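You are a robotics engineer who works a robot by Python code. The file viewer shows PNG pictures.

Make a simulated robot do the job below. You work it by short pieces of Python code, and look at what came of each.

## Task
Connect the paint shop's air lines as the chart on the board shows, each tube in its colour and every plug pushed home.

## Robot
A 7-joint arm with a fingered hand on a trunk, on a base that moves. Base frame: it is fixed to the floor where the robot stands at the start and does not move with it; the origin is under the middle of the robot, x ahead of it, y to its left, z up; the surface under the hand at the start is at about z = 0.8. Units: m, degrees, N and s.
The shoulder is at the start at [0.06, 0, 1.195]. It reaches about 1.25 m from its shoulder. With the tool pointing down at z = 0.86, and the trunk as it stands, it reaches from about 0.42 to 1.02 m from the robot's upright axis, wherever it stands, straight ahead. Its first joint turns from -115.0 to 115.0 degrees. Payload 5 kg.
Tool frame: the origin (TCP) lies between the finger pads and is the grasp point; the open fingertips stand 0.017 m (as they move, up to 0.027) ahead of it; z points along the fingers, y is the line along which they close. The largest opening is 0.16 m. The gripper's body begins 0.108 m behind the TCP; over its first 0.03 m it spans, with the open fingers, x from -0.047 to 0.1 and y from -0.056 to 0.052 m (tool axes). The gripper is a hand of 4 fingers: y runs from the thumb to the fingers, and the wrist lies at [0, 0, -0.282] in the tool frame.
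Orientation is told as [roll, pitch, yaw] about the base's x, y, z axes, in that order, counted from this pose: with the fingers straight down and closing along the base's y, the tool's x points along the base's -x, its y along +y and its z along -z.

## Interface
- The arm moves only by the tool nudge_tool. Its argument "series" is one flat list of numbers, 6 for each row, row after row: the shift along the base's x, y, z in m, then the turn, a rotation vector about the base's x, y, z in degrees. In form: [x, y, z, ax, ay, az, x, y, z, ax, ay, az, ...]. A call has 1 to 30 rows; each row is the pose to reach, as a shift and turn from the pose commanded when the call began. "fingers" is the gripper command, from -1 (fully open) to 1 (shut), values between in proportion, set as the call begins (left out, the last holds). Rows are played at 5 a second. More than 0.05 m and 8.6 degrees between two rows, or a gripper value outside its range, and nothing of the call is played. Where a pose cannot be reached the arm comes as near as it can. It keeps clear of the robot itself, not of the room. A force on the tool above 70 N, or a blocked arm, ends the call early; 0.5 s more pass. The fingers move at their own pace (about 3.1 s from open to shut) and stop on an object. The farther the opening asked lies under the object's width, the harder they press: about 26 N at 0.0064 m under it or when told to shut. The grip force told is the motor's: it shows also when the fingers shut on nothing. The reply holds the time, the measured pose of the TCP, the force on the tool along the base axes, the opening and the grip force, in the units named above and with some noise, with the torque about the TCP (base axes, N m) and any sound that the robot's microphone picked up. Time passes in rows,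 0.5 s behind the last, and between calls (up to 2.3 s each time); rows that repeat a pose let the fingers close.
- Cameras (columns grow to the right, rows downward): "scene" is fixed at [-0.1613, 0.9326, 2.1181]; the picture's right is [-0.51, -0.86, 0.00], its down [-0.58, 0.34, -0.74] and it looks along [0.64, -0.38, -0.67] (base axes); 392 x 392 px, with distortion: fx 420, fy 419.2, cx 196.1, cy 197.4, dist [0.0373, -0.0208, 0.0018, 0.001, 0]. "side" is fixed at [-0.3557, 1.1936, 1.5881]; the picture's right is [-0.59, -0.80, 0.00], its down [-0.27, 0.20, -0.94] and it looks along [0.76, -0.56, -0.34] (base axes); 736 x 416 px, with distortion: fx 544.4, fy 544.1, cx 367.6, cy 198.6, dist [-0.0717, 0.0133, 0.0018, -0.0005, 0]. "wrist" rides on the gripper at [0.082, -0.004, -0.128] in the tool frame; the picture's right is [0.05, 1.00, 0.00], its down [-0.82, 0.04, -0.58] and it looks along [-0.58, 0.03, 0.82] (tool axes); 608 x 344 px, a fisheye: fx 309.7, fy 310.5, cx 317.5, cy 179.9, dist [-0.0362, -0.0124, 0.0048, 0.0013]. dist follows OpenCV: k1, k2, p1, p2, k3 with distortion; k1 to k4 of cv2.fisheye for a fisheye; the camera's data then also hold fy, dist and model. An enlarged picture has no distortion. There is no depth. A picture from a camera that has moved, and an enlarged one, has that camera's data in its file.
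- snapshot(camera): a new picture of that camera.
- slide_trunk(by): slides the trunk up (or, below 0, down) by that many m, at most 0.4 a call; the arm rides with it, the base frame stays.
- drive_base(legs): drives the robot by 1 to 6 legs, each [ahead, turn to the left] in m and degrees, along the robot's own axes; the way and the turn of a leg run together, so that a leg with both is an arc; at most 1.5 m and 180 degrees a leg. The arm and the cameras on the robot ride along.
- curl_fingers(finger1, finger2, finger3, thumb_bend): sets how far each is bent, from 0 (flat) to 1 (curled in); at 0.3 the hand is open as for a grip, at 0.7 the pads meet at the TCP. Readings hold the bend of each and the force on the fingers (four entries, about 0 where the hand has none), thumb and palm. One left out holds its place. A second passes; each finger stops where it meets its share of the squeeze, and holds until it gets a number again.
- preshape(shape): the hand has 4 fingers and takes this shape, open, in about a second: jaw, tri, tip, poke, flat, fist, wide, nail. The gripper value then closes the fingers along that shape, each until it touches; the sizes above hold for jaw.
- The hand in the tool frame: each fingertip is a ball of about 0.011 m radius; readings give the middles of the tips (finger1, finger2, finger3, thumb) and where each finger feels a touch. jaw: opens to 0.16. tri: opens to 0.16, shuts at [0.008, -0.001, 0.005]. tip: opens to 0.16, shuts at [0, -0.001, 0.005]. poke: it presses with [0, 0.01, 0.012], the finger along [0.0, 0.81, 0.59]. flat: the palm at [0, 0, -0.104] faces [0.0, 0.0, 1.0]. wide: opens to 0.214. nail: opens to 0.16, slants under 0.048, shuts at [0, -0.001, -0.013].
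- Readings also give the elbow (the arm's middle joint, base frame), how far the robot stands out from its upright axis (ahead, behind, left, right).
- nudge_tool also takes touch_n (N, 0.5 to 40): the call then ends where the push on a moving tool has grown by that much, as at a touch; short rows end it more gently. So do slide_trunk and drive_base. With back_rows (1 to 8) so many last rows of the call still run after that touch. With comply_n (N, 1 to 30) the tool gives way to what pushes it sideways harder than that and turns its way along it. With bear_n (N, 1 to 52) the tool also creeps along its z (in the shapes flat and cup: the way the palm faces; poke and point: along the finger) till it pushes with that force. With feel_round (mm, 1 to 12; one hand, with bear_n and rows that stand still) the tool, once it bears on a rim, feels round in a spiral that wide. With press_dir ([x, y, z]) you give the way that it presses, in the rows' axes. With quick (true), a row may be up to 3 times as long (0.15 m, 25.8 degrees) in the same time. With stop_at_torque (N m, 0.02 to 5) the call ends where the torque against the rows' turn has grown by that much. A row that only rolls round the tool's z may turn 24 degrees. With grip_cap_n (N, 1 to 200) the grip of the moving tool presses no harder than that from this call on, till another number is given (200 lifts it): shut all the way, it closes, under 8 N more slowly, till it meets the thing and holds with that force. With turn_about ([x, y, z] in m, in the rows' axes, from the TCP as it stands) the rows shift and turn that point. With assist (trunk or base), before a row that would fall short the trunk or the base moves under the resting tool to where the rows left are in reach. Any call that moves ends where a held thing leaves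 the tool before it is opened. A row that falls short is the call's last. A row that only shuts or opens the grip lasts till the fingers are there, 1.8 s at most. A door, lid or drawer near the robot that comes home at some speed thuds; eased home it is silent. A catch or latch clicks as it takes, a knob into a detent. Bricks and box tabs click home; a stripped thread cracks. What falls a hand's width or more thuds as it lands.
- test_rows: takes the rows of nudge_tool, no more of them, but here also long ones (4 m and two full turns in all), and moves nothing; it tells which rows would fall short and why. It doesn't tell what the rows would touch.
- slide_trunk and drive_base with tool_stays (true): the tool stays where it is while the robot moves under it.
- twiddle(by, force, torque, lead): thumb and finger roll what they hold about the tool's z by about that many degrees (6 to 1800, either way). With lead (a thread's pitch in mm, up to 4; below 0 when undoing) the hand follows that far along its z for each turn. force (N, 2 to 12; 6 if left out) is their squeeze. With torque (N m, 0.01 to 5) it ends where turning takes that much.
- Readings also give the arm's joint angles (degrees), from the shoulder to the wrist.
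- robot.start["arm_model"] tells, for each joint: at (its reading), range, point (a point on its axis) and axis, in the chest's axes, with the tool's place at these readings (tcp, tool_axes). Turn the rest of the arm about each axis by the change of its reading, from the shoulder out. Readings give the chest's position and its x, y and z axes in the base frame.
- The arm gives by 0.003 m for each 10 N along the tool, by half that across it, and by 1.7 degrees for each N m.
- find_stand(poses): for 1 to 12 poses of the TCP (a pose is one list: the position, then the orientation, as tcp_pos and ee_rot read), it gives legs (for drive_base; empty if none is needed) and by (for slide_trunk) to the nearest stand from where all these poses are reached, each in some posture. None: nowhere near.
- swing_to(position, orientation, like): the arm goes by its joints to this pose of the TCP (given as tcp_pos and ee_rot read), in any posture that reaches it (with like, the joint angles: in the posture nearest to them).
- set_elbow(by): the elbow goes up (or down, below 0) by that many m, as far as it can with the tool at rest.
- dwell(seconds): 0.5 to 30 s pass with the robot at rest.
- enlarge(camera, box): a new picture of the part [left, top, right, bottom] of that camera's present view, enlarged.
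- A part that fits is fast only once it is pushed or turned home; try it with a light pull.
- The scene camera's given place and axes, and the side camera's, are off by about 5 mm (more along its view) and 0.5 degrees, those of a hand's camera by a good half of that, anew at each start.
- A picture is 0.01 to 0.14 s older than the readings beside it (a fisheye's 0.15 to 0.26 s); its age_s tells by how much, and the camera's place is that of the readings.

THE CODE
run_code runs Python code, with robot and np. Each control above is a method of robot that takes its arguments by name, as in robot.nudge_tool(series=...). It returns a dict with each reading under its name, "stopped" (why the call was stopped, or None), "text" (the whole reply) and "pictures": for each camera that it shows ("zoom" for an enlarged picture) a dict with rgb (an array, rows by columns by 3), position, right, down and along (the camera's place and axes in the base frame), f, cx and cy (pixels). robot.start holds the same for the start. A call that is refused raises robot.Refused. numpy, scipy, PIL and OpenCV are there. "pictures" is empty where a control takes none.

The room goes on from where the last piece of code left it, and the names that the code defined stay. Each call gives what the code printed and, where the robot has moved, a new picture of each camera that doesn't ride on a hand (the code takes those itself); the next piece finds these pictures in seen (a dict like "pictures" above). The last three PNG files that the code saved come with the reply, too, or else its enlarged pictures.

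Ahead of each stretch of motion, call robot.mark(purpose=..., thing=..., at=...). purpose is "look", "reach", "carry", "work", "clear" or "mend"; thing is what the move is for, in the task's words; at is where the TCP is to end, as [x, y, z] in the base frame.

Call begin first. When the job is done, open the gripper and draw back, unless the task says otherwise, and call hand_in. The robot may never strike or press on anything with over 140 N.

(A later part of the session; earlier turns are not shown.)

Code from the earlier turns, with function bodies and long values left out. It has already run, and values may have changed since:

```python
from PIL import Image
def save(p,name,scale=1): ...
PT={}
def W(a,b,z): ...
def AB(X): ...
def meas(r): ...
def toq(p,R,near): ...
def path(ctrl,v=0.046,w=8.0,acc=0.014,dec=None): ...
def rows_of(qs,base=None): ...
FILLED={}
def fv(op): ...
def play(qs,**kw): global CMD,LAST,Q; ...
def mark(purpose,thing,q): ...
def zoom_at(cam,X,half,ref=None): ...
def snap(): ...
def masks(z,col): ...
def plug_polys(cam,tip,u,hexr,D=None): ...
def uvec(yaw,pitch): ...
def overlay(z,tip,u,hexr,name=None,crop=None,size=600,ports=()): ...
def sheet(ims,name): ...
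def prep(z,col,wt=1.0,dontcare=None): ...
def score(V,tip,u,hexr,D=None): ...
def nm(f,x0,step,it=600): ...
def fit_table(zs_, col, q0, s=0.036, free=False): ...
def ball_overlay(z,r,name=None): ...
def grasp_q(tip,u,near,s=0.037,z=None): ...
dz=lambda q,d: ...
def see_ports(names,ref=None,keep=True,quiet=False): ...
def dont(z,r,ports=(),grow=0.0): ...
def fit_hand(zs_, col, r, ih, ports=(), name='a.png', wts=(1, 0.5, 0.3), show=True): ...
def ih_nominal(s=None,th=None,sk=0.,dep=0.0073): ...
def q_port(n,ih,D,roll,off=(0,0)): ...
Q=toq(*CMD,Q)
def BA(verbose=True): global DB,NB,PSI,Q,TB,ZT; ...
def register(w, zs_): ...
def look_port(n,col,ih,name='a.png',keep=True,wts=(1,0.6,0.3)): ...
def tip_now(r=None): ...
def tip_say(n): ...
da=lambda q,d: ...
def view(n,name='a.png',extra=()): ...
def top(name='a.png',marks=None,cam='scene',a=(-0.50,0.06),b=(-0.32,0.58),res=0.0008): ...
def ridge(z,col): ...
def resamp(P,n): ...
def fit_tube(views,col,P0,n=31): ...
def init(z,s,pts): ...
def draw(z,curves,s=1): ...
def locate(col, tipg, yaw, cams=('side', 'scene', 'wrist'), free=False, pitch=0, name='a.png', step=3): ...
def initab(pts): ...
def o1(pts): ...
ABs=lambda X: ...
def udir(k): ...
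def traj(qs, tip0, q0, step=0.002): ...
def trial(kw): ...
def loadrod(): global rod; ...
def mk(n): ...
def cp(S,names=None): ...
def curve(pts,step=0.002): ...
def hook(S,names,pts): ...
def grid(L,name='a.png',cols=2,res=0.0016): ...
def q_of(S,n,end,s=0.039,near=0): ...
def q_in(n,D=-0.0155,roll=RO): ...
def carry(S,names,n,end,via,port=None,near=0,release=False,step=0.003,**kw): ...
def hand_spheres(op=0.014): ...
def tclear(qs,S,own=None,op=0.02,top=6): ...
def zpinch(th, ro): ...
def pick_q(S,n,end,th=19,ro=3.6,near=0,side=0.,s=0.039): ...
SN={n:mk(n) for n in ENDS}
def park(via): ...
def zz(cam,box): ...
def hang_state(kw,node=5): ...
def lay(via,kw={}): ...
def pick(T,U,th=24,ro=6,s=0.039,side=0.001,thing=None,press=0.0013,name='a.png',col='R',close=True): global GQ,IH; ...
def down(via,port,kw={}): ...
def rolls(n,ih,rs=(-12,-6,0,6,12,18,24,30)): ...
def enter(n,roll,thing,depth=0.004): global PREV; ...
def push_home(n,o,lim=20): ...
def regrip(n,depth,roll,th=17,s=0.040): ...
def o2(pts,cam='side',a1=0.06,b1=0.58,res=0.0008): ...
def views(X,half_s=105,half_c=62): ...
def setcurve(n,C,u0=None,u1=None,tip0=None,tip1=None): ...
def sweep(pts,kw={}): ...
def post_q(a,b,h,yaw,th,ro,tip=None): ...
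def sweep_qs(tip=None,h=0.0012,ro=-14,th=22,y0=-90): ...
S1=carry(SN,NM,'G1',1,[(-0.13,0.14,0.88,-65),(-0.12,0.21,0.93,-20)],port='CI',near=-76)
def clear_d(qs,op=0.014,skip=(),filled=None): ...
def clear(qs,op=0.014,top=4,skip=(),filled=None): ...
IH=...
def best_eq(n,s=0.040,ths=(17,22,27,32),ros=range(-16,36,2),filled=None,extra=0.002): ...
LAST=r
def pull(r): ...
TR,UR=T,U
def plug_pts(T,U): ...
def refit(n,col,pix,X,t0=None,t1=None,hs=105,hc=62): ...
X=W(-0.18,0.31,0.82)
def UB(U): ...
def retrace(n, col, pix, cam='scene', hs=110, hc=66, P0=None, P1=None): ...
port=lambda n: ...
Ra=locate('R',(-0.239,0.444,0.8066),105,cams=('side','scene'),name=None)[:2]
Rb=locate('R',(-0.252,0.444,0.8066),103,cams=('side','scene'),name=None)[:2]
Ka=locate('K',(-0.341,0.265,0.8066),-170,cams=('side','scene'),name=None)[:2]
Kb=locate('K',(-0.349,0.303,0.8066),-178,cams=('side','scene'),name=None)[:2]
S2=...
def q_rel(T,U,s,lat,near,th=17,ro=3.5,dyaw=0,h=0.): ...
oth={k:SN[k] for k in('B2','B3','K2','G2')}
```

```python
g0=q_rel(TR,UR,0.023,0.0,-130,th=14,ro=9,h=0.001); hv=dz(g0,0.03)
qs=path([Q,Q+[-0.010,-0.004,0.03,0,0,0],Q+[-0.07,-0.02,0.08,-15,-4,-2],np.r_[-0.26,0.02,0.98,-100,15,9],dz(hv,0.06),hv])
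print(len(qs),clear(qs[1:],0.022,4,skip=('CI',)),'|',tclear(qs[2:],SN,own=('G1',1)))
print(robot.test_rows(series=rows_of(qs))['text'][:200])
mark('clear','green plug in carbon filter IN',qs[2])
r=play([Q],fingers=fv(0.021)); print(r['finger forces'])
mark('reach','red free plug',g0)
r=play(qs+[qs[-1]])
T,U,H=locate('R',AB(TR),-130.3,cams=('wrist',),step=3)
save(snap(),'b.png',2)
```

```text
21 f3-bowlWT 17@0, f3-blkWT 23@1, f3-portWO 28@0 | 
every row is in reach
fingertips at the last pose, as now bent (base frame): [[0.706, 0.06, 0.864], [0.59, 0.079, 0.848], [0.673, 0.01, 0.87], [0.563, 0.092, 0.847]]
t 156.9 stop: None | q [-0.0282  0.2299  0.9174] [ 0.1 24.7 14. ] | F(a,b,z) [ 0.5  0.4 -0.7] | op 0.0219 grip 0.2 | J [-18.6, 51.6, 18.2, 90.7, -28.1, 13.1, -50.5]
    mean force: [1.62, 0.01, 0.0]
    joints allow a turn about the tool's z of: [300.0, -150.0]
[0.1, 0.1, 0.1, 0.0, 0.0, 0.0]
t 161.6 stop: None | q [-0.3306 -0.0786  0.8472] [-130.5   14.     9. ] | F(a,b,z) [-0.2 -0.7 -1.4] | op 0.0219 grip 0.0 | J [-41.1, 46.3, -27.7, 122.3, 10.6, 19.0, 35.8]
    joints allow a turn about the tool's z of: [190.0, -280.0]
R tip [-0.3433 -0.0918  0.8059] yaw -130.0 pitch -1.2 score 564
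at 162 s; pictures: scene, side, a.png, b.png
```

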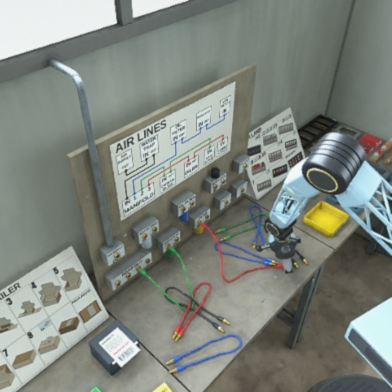

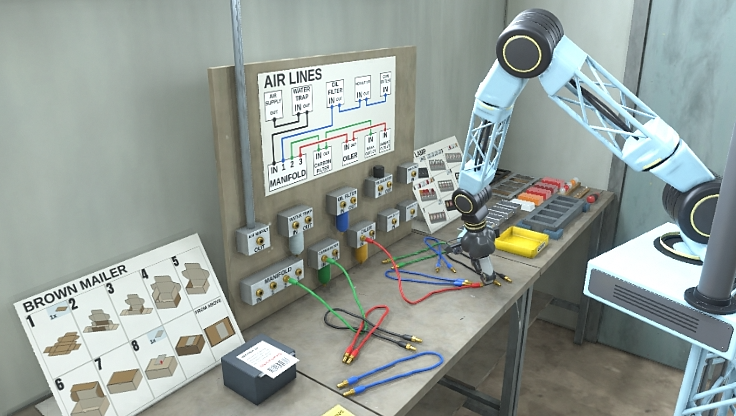

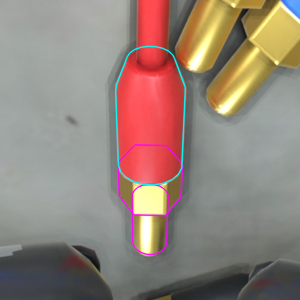

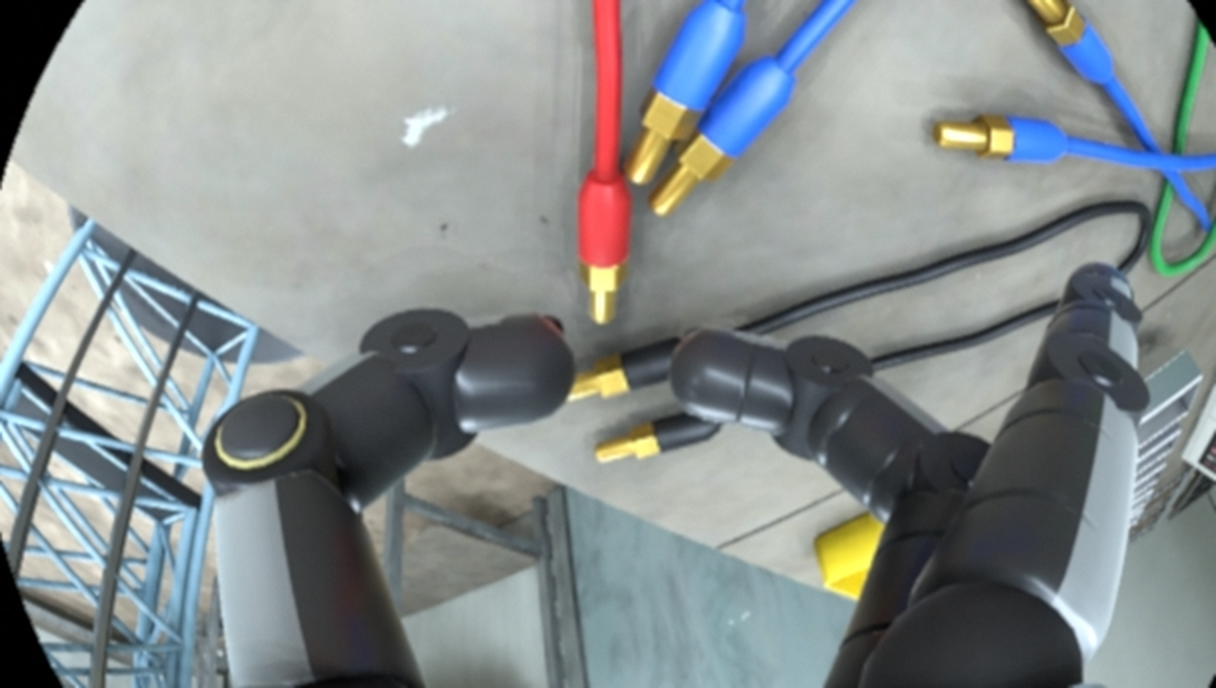

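```python
def qoff(): 
    d=Q-toq(*meas(LAST),Q); d[2:]=0; return d
of=qoff(); print(of)
g0=q_rel(T,U,0.023,0.0005,-130,th=14,ro=9,h=0.0008)+of
g1=q_rel(T,U,0.026,-0.028,-130,th=16,ro=7,dyaw=-6,h=0.0008)+of
g2=q_rel(T,U,0.039,-0.047,-130,th=17,ro=3.5,dyaw=-12,h=0.0008)+of
dn=path([Q,dz(g0,0.008),g0],v=0.011,w=4,acc=0.005,dec=0.003); sc=path([g0,(g0+g1)/2,g1,g2],v=0.011,w=4,acc=0.004,dec=0.002)
print(len(dn),len(sc),clear(sc,0.021,3),tclear(sc,oth,op=0.021))
mark('reach','red free plug: draw it clear of the blue plugs',g2)
r=play(dn+sc+[g2]); print(r['finger forces'])
y=np.radians(Q[3]); tg=np.r_[Q[:2]+0.039*np.array([np.cos(y),np.sin(y)])+0.003*np.array([-np.sin(y),np.cos(y)]),0.8066]
T,U,H=locate('R',tg,Q[3],cams=('wrist','side'),step=3)
save(snap(),'b.png',2)
```

```text
[0.0022 0.0006 0.     0.     0.     0.    ]
6 9 thtip-table 1@0, f1-table 2@8, th-table 3@0 f2tip-B2[21] -0, f2-B2[21] 2, f1-B3[21] 6, f3-K2[2] 11
t 165.2 stop: None | q [-0.3538 -0.0333  0.8163] [-142.2   16.7    3.6] | F(a,b,z) [-0.8 -0.2  0.3] | op 0.02 grip 0.1 | J [-42.2, 50.4, -25.5, 118.7, 16.9, 27.9, 43.8]
    joints allow a turn about the tool's z of: [170.0, -290.0]
[0.0, 0.4, 0.0, 0.1, 0.1, 0.0]
R tip [-0.3705 -0.0522  0.8053] yaw -140.1 pitch -2.2 score 211
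at 165 s; pictures: scene, side, a.png, b.png
```

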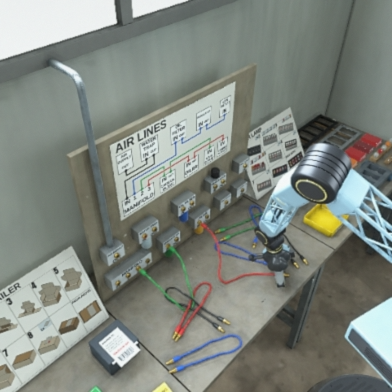

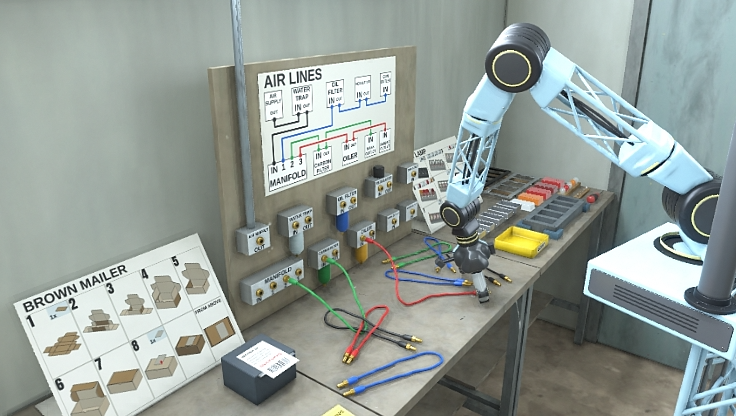

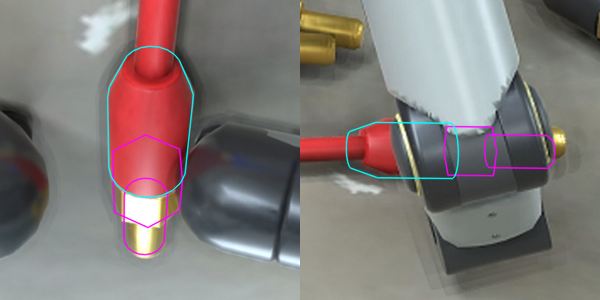

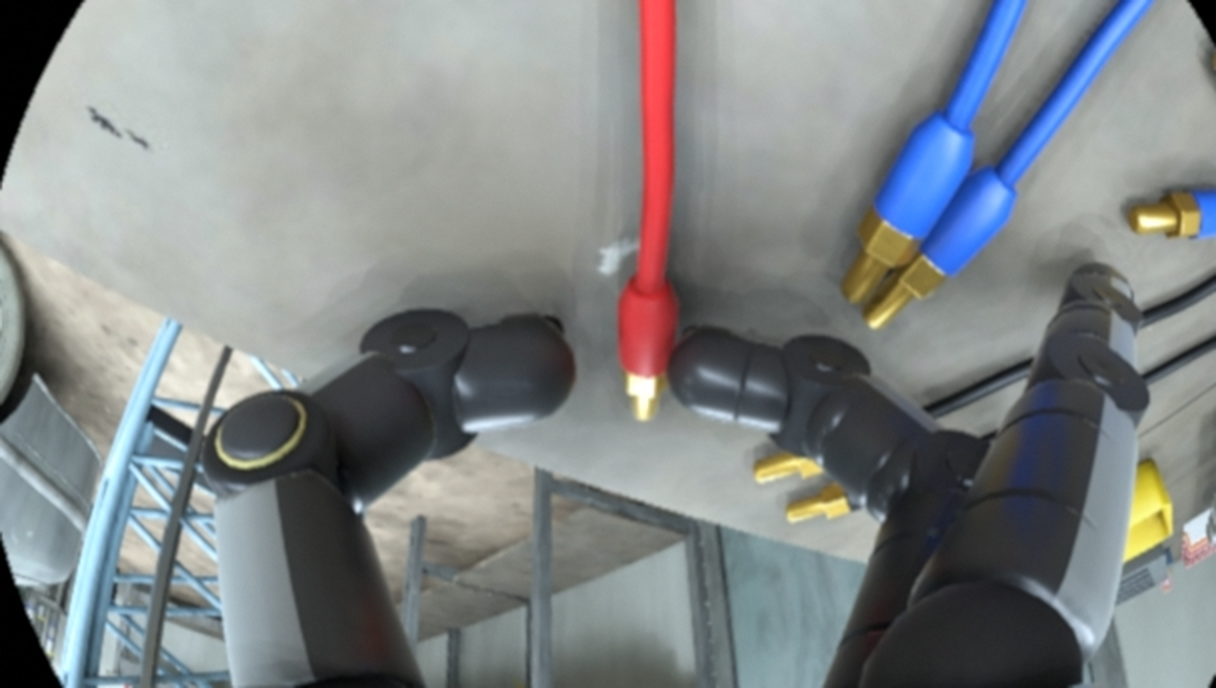

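```python
T,U,H=locate('R',AB(T),-140.1,cams=('wrist',),step=2,name='b.png')
def close_on(g,col,s,th):
    global IH,GQ
    GQ=g; r=play([g]*3,fingers=1.0); print(r['finger forces'],r['fingertips'][1],r['fingertips'][3])
    w=snap(); zw=zoom_at('wrist',W(*g[:3]),80,w)
    IH,_=fit_hand([zw],col,r,ih_nominal(s,th,dep=0.008),name='a.png'); return r
def pick_low(T,U,col,th=17,ro=3.5,s=0.040,side=0.001,press=0.0013,via=None):
    g=q_rel(T,U,s,side,Q[3],th=th,ro=ro,h=-press)+qoff(); print('grasp',g,clear(g,0.022,3))
    mid=dz(g,0.003) if via is None else via(g)
    r=play(path([Q,mid,g],v=0.007,w=4,acc=0.004,dec=0.002)); print(r['finger forces'])
    if r['stopped'] or max(r['finger forces'])>12 or abs(r['force'][2])>14: return r
    return close_on(g,col,s,th)
y=np.radians(Q[3]); lv=np.r_[-np.sin(y),np.cos(y),0,0,0,0]
r=pick_low(T,U,'R',s=0.040,via=lambda g:dz(Q+lv*0.005+(g-Q)*0.3,0.0))
```

```text
R tip [-0.3704 -0.0524  0.8058] yaw -139.7 pitch -1.6 score 401
grasp [  -0.3375   -0.0251    0.8126 -139.6927   17.        3.5   ] thtip-table -0@0, f1-table 0@0, f2tip-table 2@0
t 166.7 stop: None | q [-0.3388 -0.0248  0.8141] [-139.9   16.7    3.5] | F(a,b,z) [ 0.3 -0.7  2.6] | op 0.0214 grip 0.1 | J [-42.6, 51.1, -25.3, 116.7, 16.0, 28.8, 43.1]
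    touch: [-, -, -, [0.0075, -0.0242, -0.0032]]
    joints allow a turn about the tool's z of: [170.0, -280.0]
[0.2, 0.0, 0.1, 0.0, 2.1, 0.0]
t 168.6 stop: None | q [-0.3383 -0.0246  0.8142] [-139.9   16.6    3.8] | F(a,b,z) [0.9 0.4 2.1] | op 0.0071 grip 5.3 | J [-42.7, 51.1, -25.4, 116.7, 16.0, 28.6, 43.3]
    mean force: [-0.45, 0.11, 2.69]
    touch: [[0.0322, 0.1167, -0.0005], [-0.0011, 0.0049, -0.0069], -, [-0.0011, -0.0092, -0.0072]]
    joints allow a turn about the tool's z of: [170.0, -280.0]
[2.0, 3.4, 0.0, 0.0, 4.1, 0.0] [0.0008, 0.0131, -0.0123] [0.0003, -0.0186, -0.0136]
in hand: s 44.5 depth 8.2 side 2.3 | lean 17.9 skew -3.2 | score 285 [ 4.5 -2.  -0.3  3.2 -0.9 22. ]
at 169 s; pictures: scene, side, b.png, a.png
```

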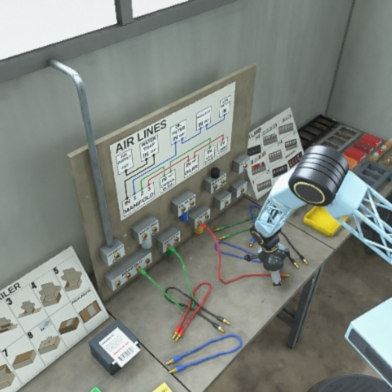

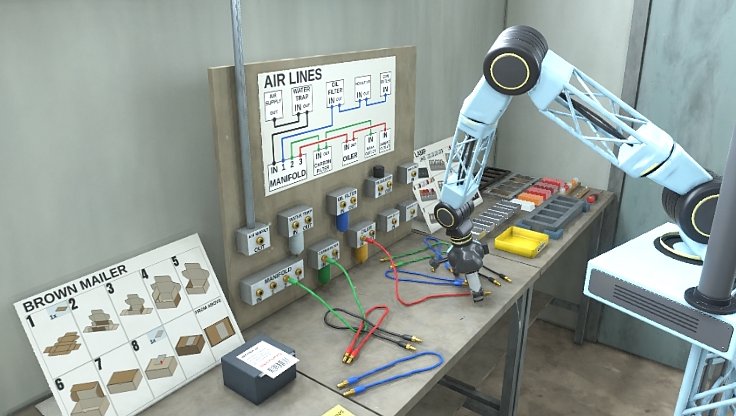

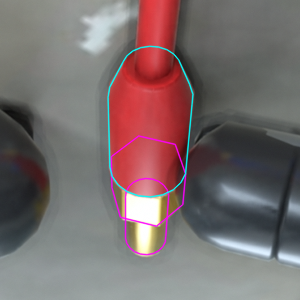

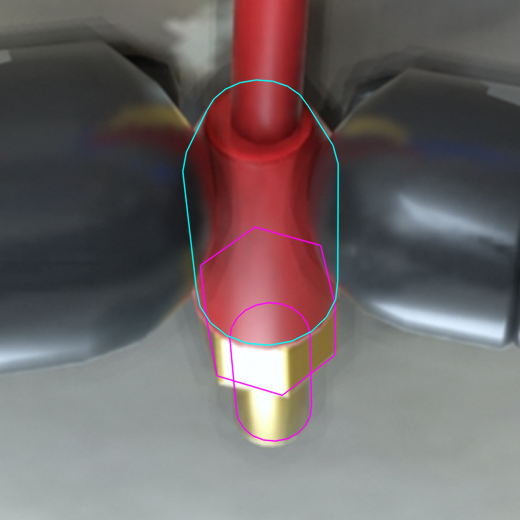

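```python
ihg=ih_nominal(0.045,14,dep=0.0098); RL=27
pre=q_port('M3',ihg,0.032,RL)
qs=path([Q,dz(Q,0.03),np.r_[-0.335,0.0,0.92,-110,16,8],np.r_[-0.27,0.17,0.99,-50,15,16],np.r_[-0.17,0.31,0.97,-8,14,25],da(pre,-0.03),pre],v=0.042,w=8,acc=0.007)
print(len(qs),clear(qs[1:],0.006,5),'|',tclear(qs[2:],{k:SN[k] for k in('G1','R1','K1','B2','B3','K2')}))
print(robot.test_rows(series=rows_of(qs[:30]))['text'][:100])
mark('carry','red free plug to manifold 3',pre)
r=play(qs); print(r['finger forces'],r['fingertips'])
if not r['stopped']:
    r=robot.curl_fingers(finger1=0.0,finger3=0.0); LAST=r; print(r['finger forces'],r['fingertips'])
    IH,IC=look_port('M3','R',ihg)
```

```text
25 thtip-table 16@0, f1-table 17@0, f2tip-table 18@0, th-table 20@0, th-tubeCI 21@23 | 
every row is in reach
fingertips at the last pose, as now bent (base frame): [[0.65, 0.642, 0.968], 
t 174.1 stop: None | q [-0.0775  0.3277  0.9232] [-0.2 14.  27.1] | F(a,b,z) [ 0.4 -0.8 -0.5] | op 0.0015 grip 11.3 | J [-9.0, 57.6, 38.2, 89.3, -24.5, 20.5, -54.9]
    touch: [-, [-0.0044, 0.0053, -0.0008], -, [-0.0031, -0.0085, -0.001]]
    joints allow a turn about the tool's z of: [290.0, -150.0]
[0.0, 13.9, 0.0, 0.0, 14.3, 0.0] [[0.0301, 0.0928, 0.0056], [0.0001, 0.0124, -0.01], [-0.03, 0.0931, 0.0048], [-0.0003, -0.0158, -0.0131]]
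[0.0, 11.5, 0.0, 0.0, 12.1, 0.0] [[0.0298, 0.1241, -0.0151], [0.0001, 0.0124, -0.01], [-0.0302, 0.1248, -0.0148], [-0.0003, -0.0158, -0.0131]]
reg ['M0', 'M3'] mm [ 0.1  1.  -1.3] deg [-0.02  0.02 -0.02] res 0.1
in hand: s 48.9 depth 11.8 side 2.0 | lean 18.3 skew 0.5 | score 380 [ 2.9 -2.1 -2.8 -0.5 -4.3 98.4]
tip from port (a,b,z) mm [-30.  -0.  -5.] yaw 1.4 pitch -4.1
at 176 s; pictures: scene, side, a.png
```

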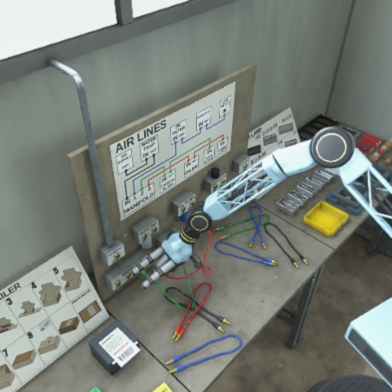

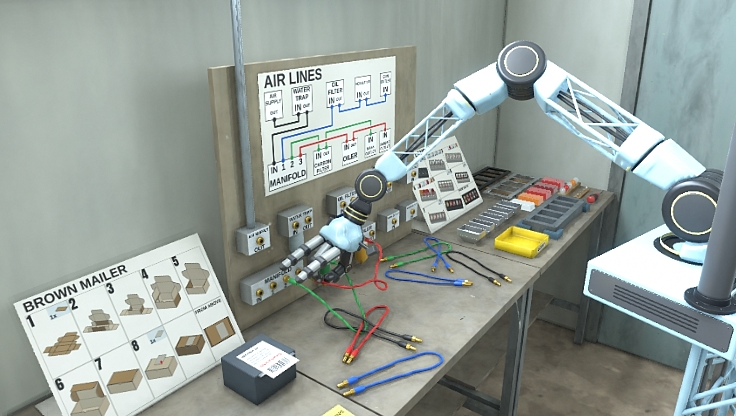

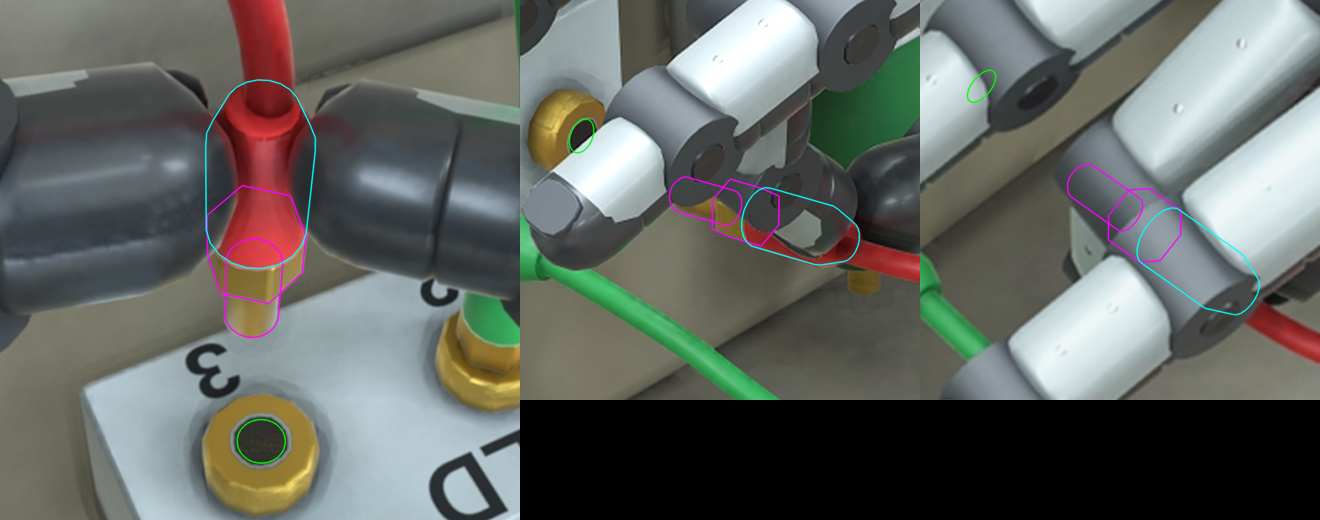

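```python
IH,IC=look_port('M3','R',IH,name='b.png',keep=False)
r,o=enter('M3',27,'red plug into manifold 3',depth=0.008); print(r['finger forces'])
view('M3')
```

```text
reg ['M0', 'M3', 'CO'] mm [ 0.2  1.  -1.3] deg [-0.02  0.01 -0.03] res 0.1
in hand: s 48.8 depth 11.8 side 2.0 | lean 18.4 skew 0.7 | score 381 [-0.1  0.   0.  -0.2 -0.1 97.7]
tip from port (a,b,z) mm [-30.1  -0.1  -5.1] yaw 1.2 pitch -4.3
home [-0.0323  0.3287  0.9252  0.938  18.8146 27.    ] th-plugCI 8@0, th-tubeCI 11@0, f3-blkAS 18@0, f2-plugM2 19@0
t 179.7 stop: stopped in row 17: the force on the tool changed by as much as was asked; the commanded pose now lies on the row's line, as far along as the tool got | q [-0.0421  0.3282  0.9258] [ 0.8 18.6 26.9] | F(a,b,z) [-1.8  0.5  0.4] | op 0.1302 grip 11.5 | J [-10.8, 58.3, 36.1, 86.2, -25.8, 18.0, -54.4]
    touch: [-, [-0.0039, 0.0056, -0.0017], -, [-0.0022, -0.0081, -0.0016]]
    joints allow a turn about the tool's z of: [300.0, -150.0]
    stopped in row 17: the force on the tool changed by as much as was asked; the commanded pose now lies on the row's line, as far along as the tool got
   tip by readings mm [ 6.2 -0.8  0.8] yaw 0.1 pitch -0.2
[0.0, 12.3, 0.1, 0.0, 12.4, 0.1]
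at 180 s; pictures: scene, side, b.png, a.png
```

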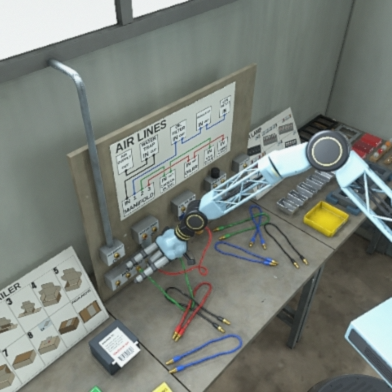

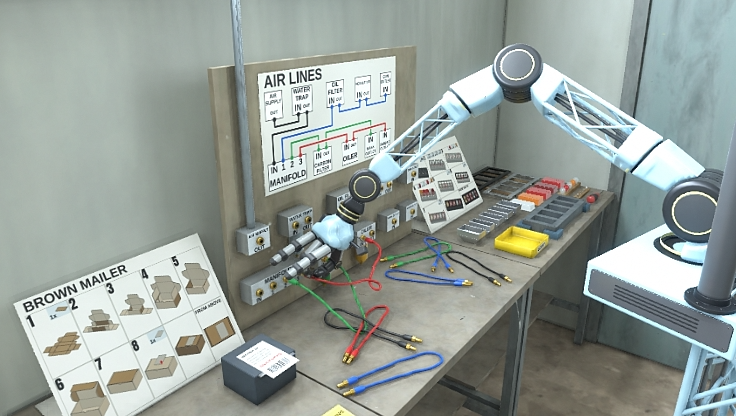

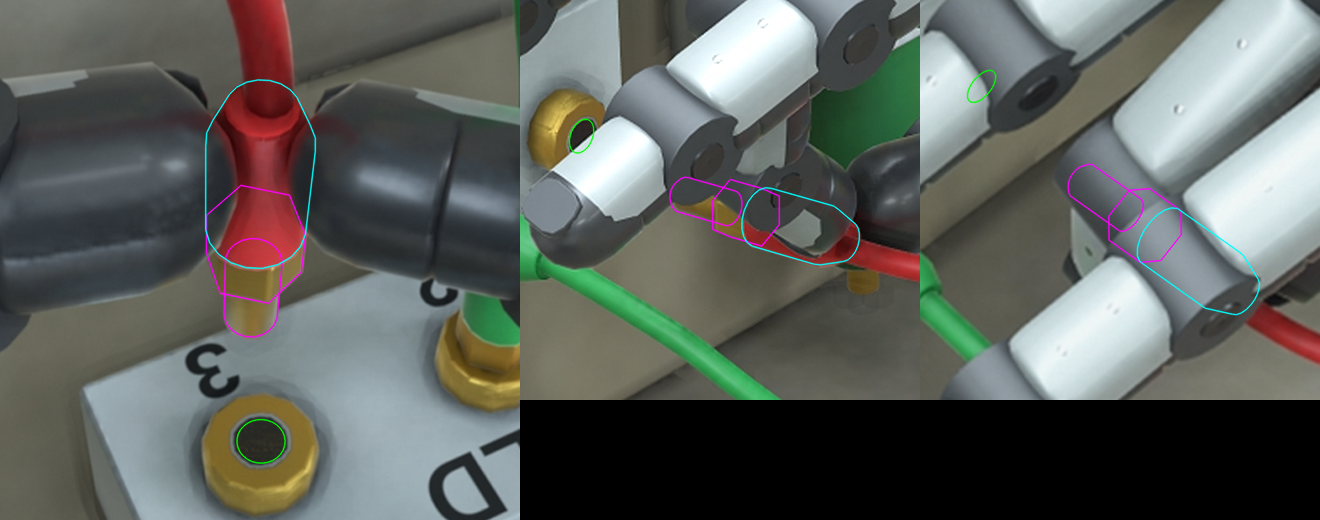

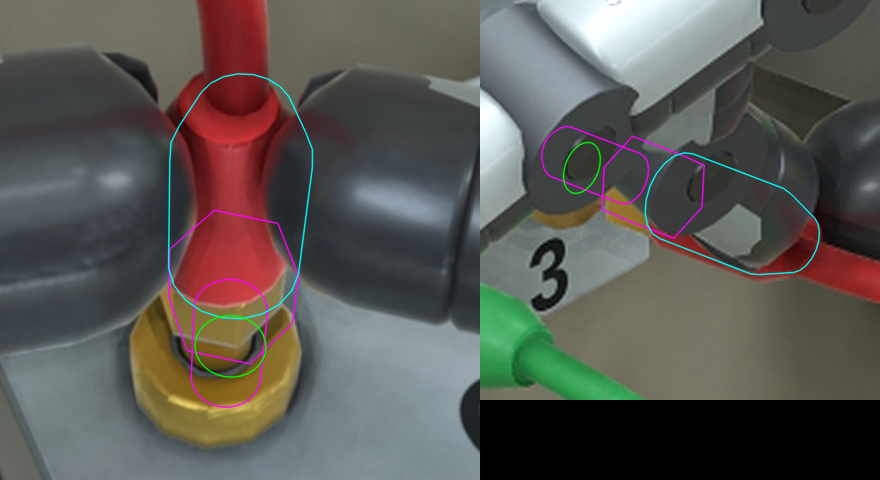

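```python
q0=Q.copy()
r=play([da(q0,0.0018*i) for i in range(1,9)],touch_n=14); print(r['finger forces']); o=tip_say('M3')
view('M3')
```

```text
t 181.8 stop: None | q [-0.0291  0.3277  0.9255] [ 0.9 18.5 27. ] | F(a,b,z) [-4.2 -0.1  0.8] | op 0.1301 grip 11.4 | J [-10.7, 59.5, 36.6, 83.9, -25.8, 19.6, -55.2]
    touch: [-, [-0.0014, 0.0052, -0.0007], -, [0.003, -0.008, -0.0004]]
    joints allow a turn about the tool's z of: [290.0, -140.0]
[0.1, 12.0, 0.0, 0.1, 11.3, 0.1]
   tip by readings mm [19.2 -1.1  0.4] yaw 0.2 pitch -0.3
at 182 s; pictures: scene, side, a.png
```

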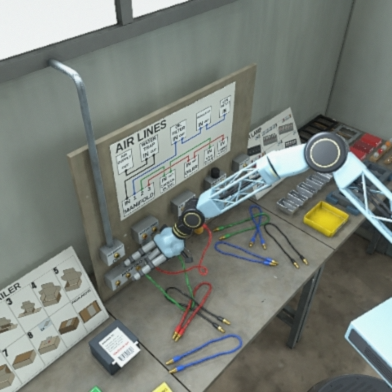

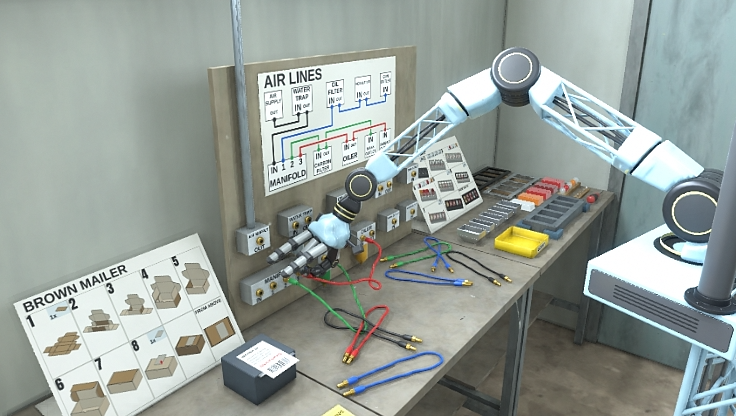

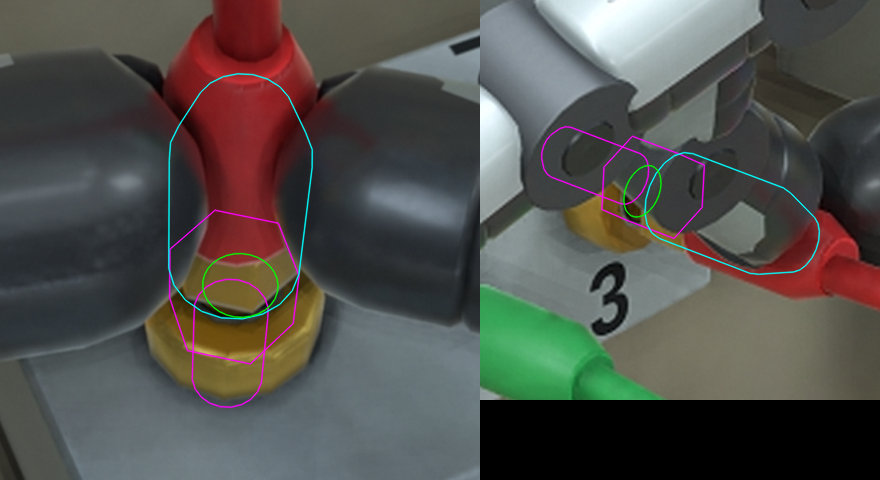

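```python
def pull(r,extra=0.0036):
    qh=Q.copy(); back=-np.dot(r['force'],NB)*0.0004+extra
    return play([da(qh,-back*i/3) for i in(1,2,3)])
def finish(n,depth,roll,th,thing,curl=False,s=0.040):
    global LAST
    P_=AB(PT[n]); gq=np.array([depth-s,P_[1]+0.0015,P_[2]+0.0015,0,th,roll]); home=da(gq,0.0155-depth)
    print(clear(gq,0.02,3,skip=(n,)), '| home', clear(da(home,0.002),0.012,3,skip=(n,)))
    mark('work',thing,home)
    r=play([Q]+path([Q,gq],v=0.005,w=3,acc=0.004),fingers=fv(0.020))
    r=play([gq]*2,fingers=1.0); print(r['finger forces'],r['fingertips'][1],r['fingertips'][3])
    if min(r['finger forces'][1],r['finger forces'][4])<8: return r
    if curl: LAST=robot.curl_fingers(finger1=0.0,finger3=0.0)
    d=0.0155-depth+0.0065; k=int(np.ceil(d/0.0018))
    r=play([da(gq,d*i/k) for i in range(1,k+1)],touch_n=22); print(r['finger forces'])
    if 'snap' in r['text']: r=pull(r); print('SNAPPED')
    w=snap(); save(zoom_at('wrist',W(*Q[:3]),80,w),'b.png',1)
    return r
r=finish('M3',0.010,30,24,'red plug into manifold 3: push home')
```

```text
th-plugCI 7@0, th-tubeCI 9@0, f2tip-plugM2 9@0 | home th-plugCI 8@0, f2tip-plugM2 10@0, f2-plugM2 11@0
t 184.6 stop: None | q [-0.0308  0.3336  0.9162] [-0.1 24.  30. ] | F(a,b,z) [-0.   0.3  0.5] | op 0.0174 grip 0.0 | J [-12.6, 58.2, 32.5, 88.2, -25.7, 8.1, -51.4]
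    joints allow a turn about the tool's z of: [310.0, -160.0]
t 186.9 stop: None | q [-0.0307  0.3337  0.916 ] [ 0.1 24.  30. ] | F(a,b,z) [ 1.4 -2.  -0.3] | op 0.0077 grip 26.1 | J [-12.6, 58.2, 32.4, 88.2, -25.7, 8.1, -51.4]
    mean force: [0.72, -0.63, 0.0]
    touch: [-, [-0.0007, 0.0047, -0.0136], -, [0.001, -0.0076, -0.0142]]
    joints allow a turn about the tool's z of: [310.0, -160.0]
[0.0, 21.2, 0.1, 0.0, 23.8, 0.0] [0.0002, 0.0123, -0.0123] [-0.0001, -0.018, -0.0146]
t 188.6 stop: None | q [-0.0263  0.333   0.9162] [ 0.1 24.  30. ] | F(a,b,z) [-17.2  -2.3   0.1] | op 0.0081 grip 25.8 | J [-12.7, 58.6, 32.6, 87.5, -25.8, 8.5, -51.5]
    touch: [-, [0.0001, 0.0042, -0.0151], -, [0.0, -0.0076, -0.0141]]
    joints allow a turn about the tool's z of: [300.0, -160.0]
[0.1, 23.8, 0.0, 0.0, 26.7, 0.0]
at 189 s; pictures: scene, side, b.png
```

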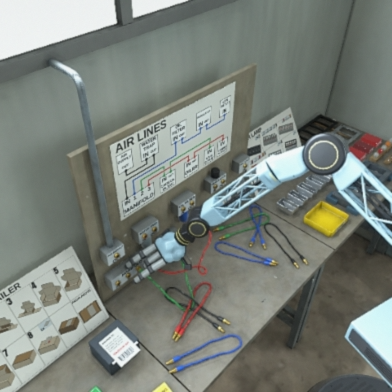

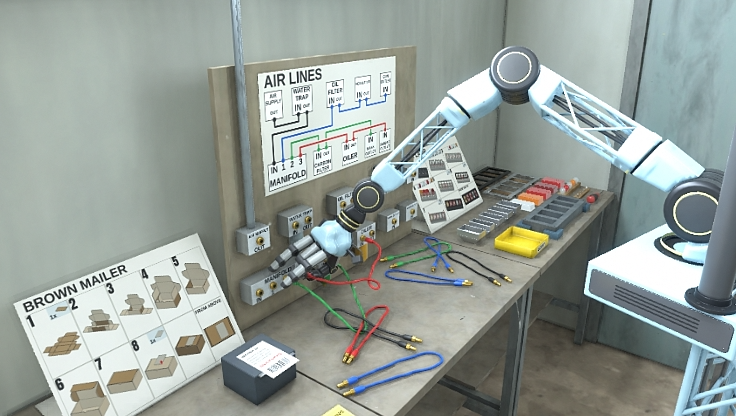

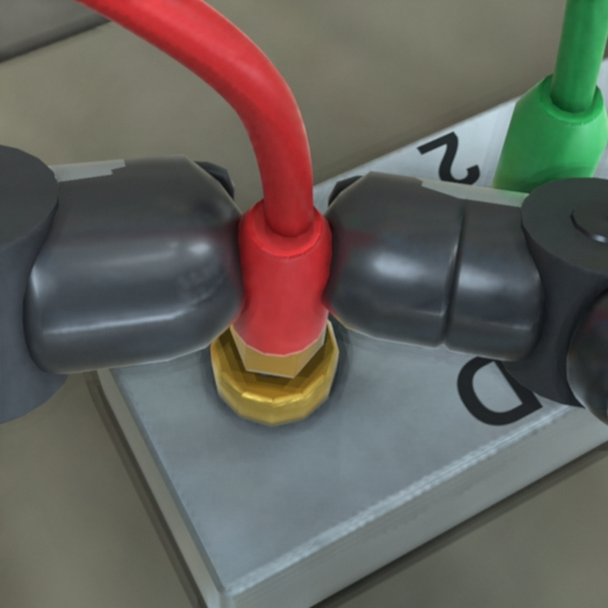

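```python
q0=Q.copy()+np.array([0,-0.0005,0,0,0,0])
r=play([da(q0,0.0014*i) for i in range(1,4)],touch_n=12); print(r['finger forces'])
if 'snap' in r['text']: r=pull(r); print('SNAPPED')
w=snap(); save(zoom_at('wrist',W(*Q[:3]),80,w),'b.png',1)
```

```text
t 189.4 stop: None | q [-0.0232  0.3332  0.9148] [ 0.1 24.  30. ] | F(a,b,z) [-19.5  -1.5   0. ] | op 0.0081 grip 25.9 | J [-12.6, 59.0, 32.8, 86.8, -25.9, 9.0, -51.7]
    touch: [-, [0.0003, 0.0053, -0.0144], -, [-0.0004, -0.0084, -0.0141]]
    joints allow a turn about the tool's z of: [300.0, -150.0]
    heard: snap
[0.1, 24.0, 0.1, 0.0, 26.6, 0.1]
t 190.3 stop: None | q [-0.0233  0.3337  0.9166] [ 0.  24.1 30.1] | F(a,b,z) [5.9 2.1 0.6] | op 0.0066 grip 25.9 | J [-12.6, 58.5, 32.5, 87.6, -25.9, 8.3, -51.6]
    touch: [-, [-0.0007, 0.0056, -0.0129], -, [0.0008, -0.0085, -0.0137]]
    joints allow a turn about the tool's z of: [310.0, -160.0]
SNAPPED
at 190 s; pictures: scene, side, b.png
```

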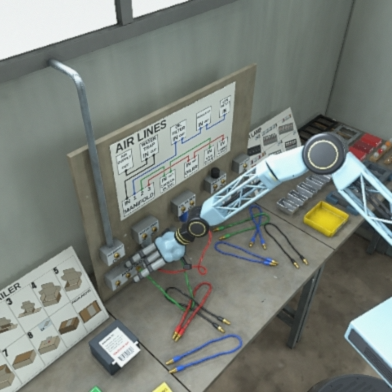

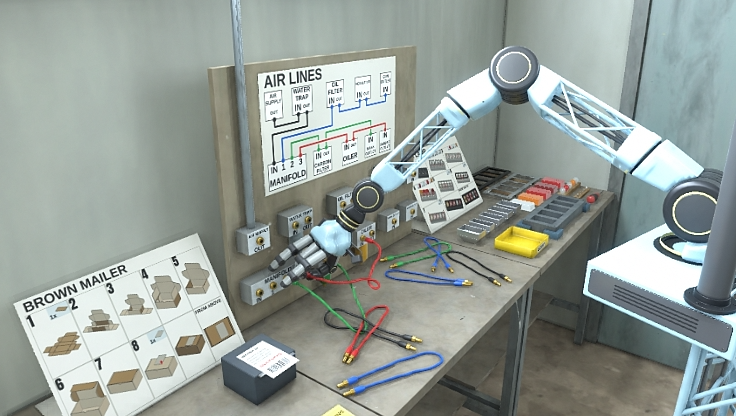

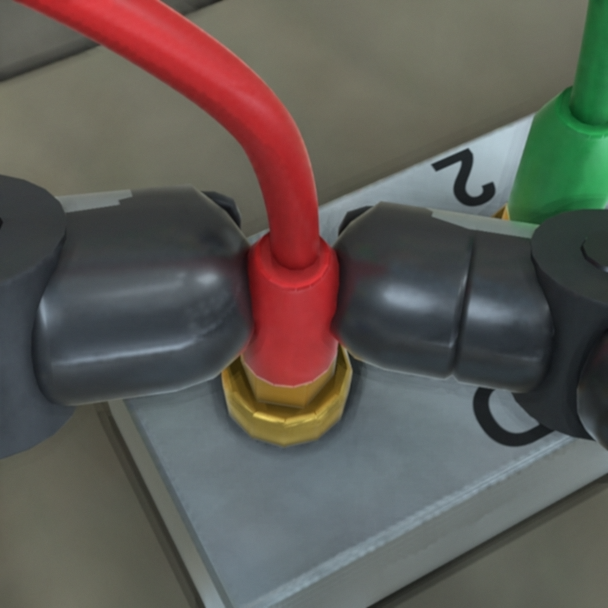

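```python
FILLED['M3']='R'
X=W(-0.12,0.17,0.87)
sheet([Image.fromarray(zoom_at('side',X,60)['rgb']),Image.fromarray(zoom_at('scene',X,36)['rgb'])],'a.png') if False else None
save(zoom_at('side',X,60),'a.png',1); save(zoom_at('scene',X,36),'b.png',2)
top('c.png',cam='scene')
```

```text
at 190 s; pictures: a.png, b.png, c.png
```

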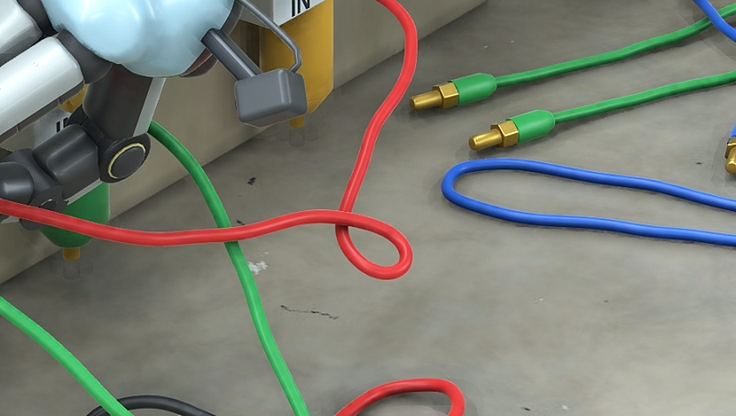

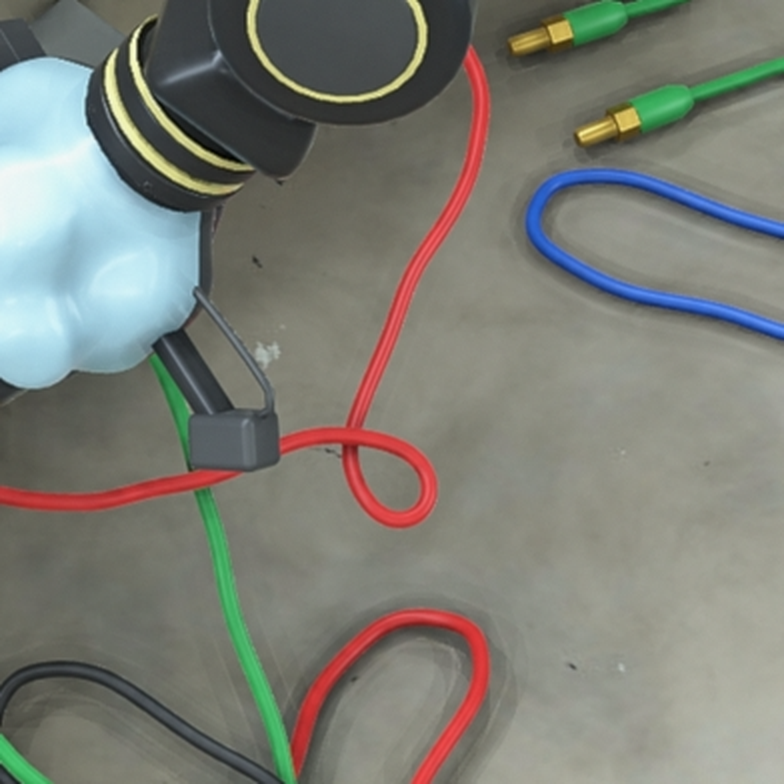

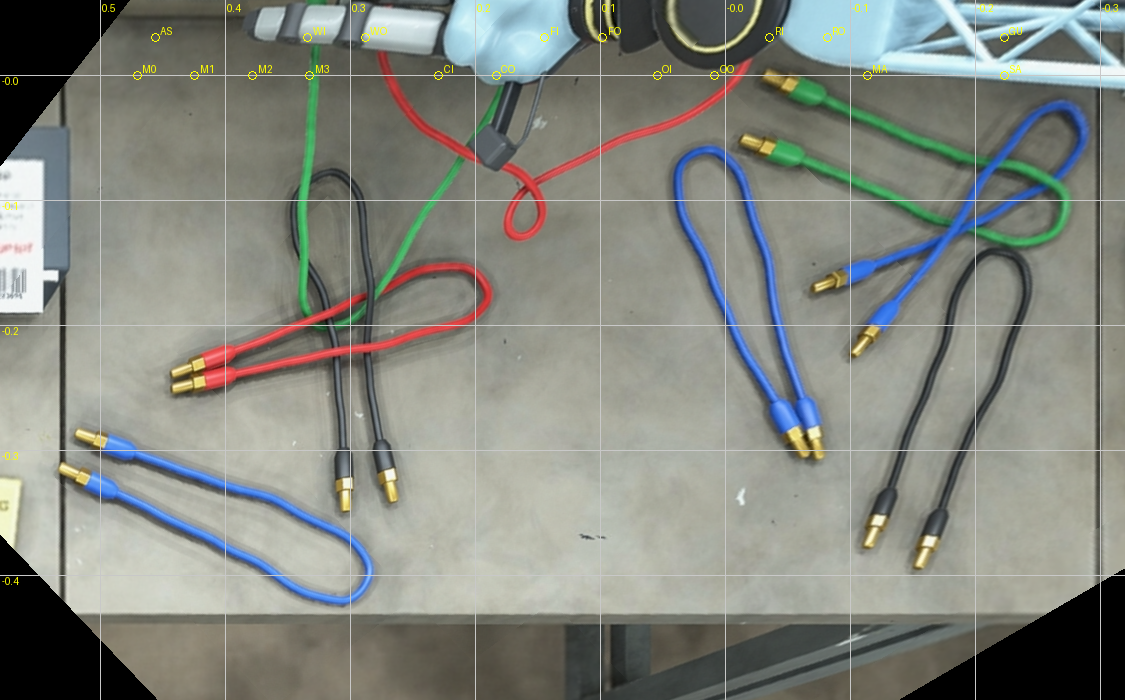

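```python
Ga=locate('G',(0.0,-0.031,0.8066),71,cams=('side','scene'),name=None)[:2]
Gb=locate('G',(-0.051,-0.012,0.8066),70,cams=('side','scene'),name=None)[:2]
Ba=locate('B',(-0.171,-0.068,0.8066),110,cams=('side','scene'),name=None)[:2]
Bb=locate('B',(-0.224,-0.102,0.8066),143,cams=('side','scene'),name=None)[:2]
C=retrace('G2','G',[(860,113,6),(915,140,6),(975,160,8),(1030,170,12),(1064,200,8),(1050,236,4),(1010,241,4),(950,222,10),(900,202,6),(850,178,5)],P0=Ga,P1=Gb)
C=retrace('B3','B',[(910,253,4),(960,225,3),(1010,200,3),(1060,172,3),(1082,135,3),(1062,106,4),(1030,120,8),(1000,160,14),(965,215,16),(925,268,10)],P0=Ba,P1=Bb)
SN['R2']=S2['R2']
C=retrace('R2','R',[(748,62,110),(690,110,100),(620,140,88),(550,173,74),(515,200,64),(510,228,60),(530,234,62),(541,205,68),(520,172,78),(470,150,86),(420,122,96),(390,80,108)],P0=port('OI'),P1=port('M3'))
grid([SN],cols=1,res=0.0008)
for op,ro,sd in((0.018,3.5,0.003),(0.018,2,0.003),(0.02,3.5,0.004)):
    g=q_rel(*Gb,0.037,sd,70,ro=ro); print(g,clear(g,op,4),'|',tclear(g,SN,('G2',1),op))
```

```text
G tip [ 0.0006 -0.0301  0.8062] yaw 65.2 pitch -1.1 score 918
G tip [-0.0507 -0.0118  0.8061] yaw 68.4 pitch -1.5 score 892
B tip [-0.1712 -0.0691  0.806 ] yaw 110.9 pitch -1.6 score 623
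B tip [-0.224  -0.1024  0.8052] yaw 142.6 pitch -3.5 score 711
G length 0.458 z mm [7, 7, 7, 6, 5, 4, 3, 3, 3, 5, 10, 11, 11, 10, 10, 9, 9, 10, 10, 10, 8, 4, 3, 3, 3, 4, 4, 5, 6, 7, 7]
B length 0.449 z mm [7, 7, 7, 7, 6, 6, 5, 4, 4, 3, 3, 3, 4, 5, 6, 7, 8, 10, 11, 12, 13, 14, 14, 14, 14, 14, 14, 13, 12, 10, 8]
R length 0.420 z mm [111, 108, 106, 103, 101, 99, 96, 92, 88, 83, 78, 73, 69, 66, 64, 65, 67, 71, 76, 81, 85, 87, 90, 94, 99, 105, 110, 114, 116, 117, 115]
[-0.0671 -0.0451  0.8139 68.4064 17.      3.5   ] thtip-table 1@0, f1-table 2@0, f2tip-table 4@0, th-table 5@0 | th-G2[1] -5, thtip-G2[1] -4, f1-B2[17] 5, f2-B2[14] 6, f2tip-B2[13] 6
[-0.0671 -0.0451  0.8133 68.4064 17.      2.    ] f1-table -2@0, thtip-table 1@0, f2tip-table 3@0, th-table 6@0 | th-G2[1] -4, thtip-G2[1] -3, f1-B2[17] 3, f2-B2[14] 4, f2tip-B2[13] 5
[-0.0681 -0.0447  0.8139 68.4064 17.      3.5   ] thtip-table 1@0, f1-table 2@0, f2tip-table 4@0, th-table 5@0 | th-G2[1] -5, thtip-G2[1] -4, f2-B2[14] 5, f2tip-B2[13] 6, f1-B2[17] 6
at 190 s; pictures: a.png
```

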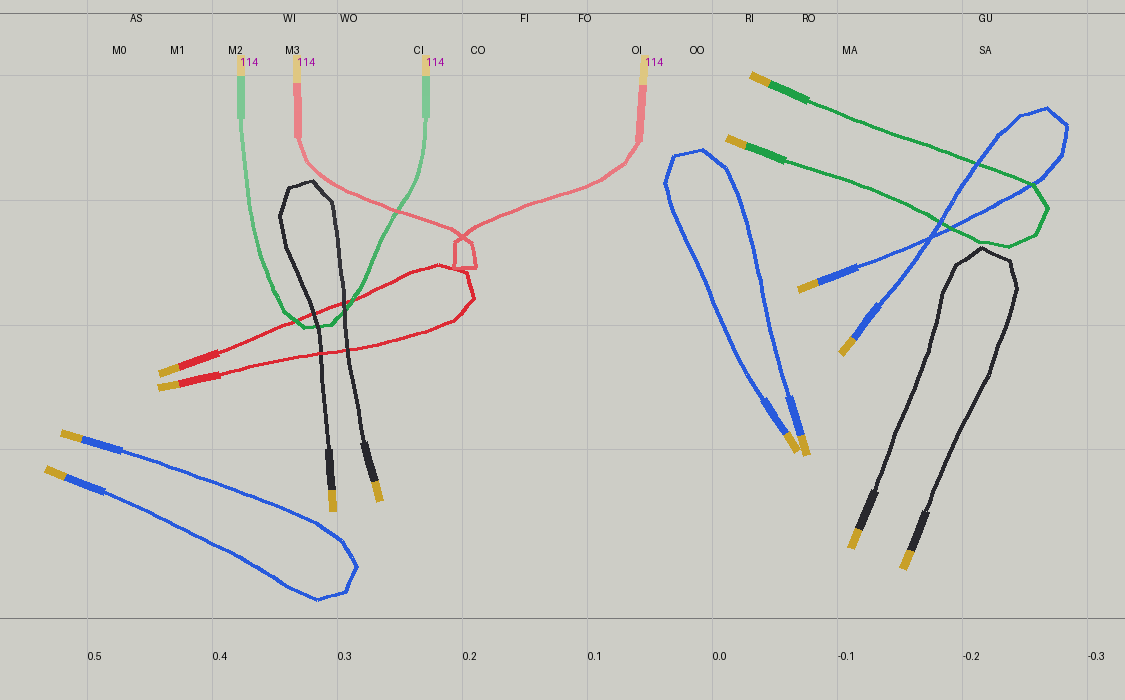

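```python
import time
SN['R2']=S2['R2']
N2=['G2','B3','B2','K2','R2']
routes={'direct':[(-0.10,0.03,0.93,55),(-0.14,0.15,0.96,15)],
 'front':[(-0.14,0.0,0.90,90),(-0.28,0.10,0.95,80),(-0.25,0.22,0.98,30)],
 'high':[(-0.12,-0.02,0.98,70),(-0.22,0.05,1.15,50),(-0.22,0.18,1.08,20)],
 'frontfar':[(-0.16,-0.02,0.90,100),(-0.36,0.08,0.95,100),(-0.32,0.28,0.99,40)]}
R_={}
for k,v in routes.items():
    t0=time.time(); R_[k]=carry(SN,N2,'G2',1,v,port='CO',near=68); g=pick_q(R_[k],'G2',0,17,3.5,near=30)
    print(k,round(time.time()-t0),g,'h',np.round(R_[k]['G2'].X[:2,2],3),'|',clear(g,0.02),'|',tclear(g,R_[k],('G2',0)))
grid(list(R_.values()))
```

```text
direct 4 [  0.0028   0.0072   0.8139 -20.1822  17.       3.5   ] h [0.806 0.807] | f3-blkOL -28@0, f3-board -24@0, body-blkOL -24@0, body-plugOI -19@0 | body-R2[0] -15, f2-R2[0] -12, f1-R2[1] -5, f3-R2[0] 4
front 7 [-0.0221 -0.012   0.8139 -6.9524 17.      3.5   ] h [0.806 0.807] | f3-blkOL -1@0, thtip-table 1@0, f1-table 2@0, f3-plugOI 3@0 | f3-R2[0] 4, f2-R2[1] 9, body-R2[1] 10
high 9 [ -0.081    0.0131   0.8139 -45.793   17.       3.5   ] h [0.813 0.81 ] | f3-plugOI -1@0, f3-tubeOI -0@0, thtip-table 1@0, f1-table 2@0 | f2-R2[2] -8, body-R2[2] -7, f1-R2[3] -4, f2tip-B2[10] -2, f3-R2[1] -0, th-B2[14] 2
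frontfar 9 [ -0.0608  -0.0165   0.8139 -38.5079  17.       3.5   ] h [0.806 0.808] | f3-bowlOL -9@0, thtip-table 1@0, f3-board 1@0, f1-table 2@0 | f2tip-B2[11] 3, body-R2[2] 4, f1-R2[2] 8
at 190 s; pictures: a.png
```

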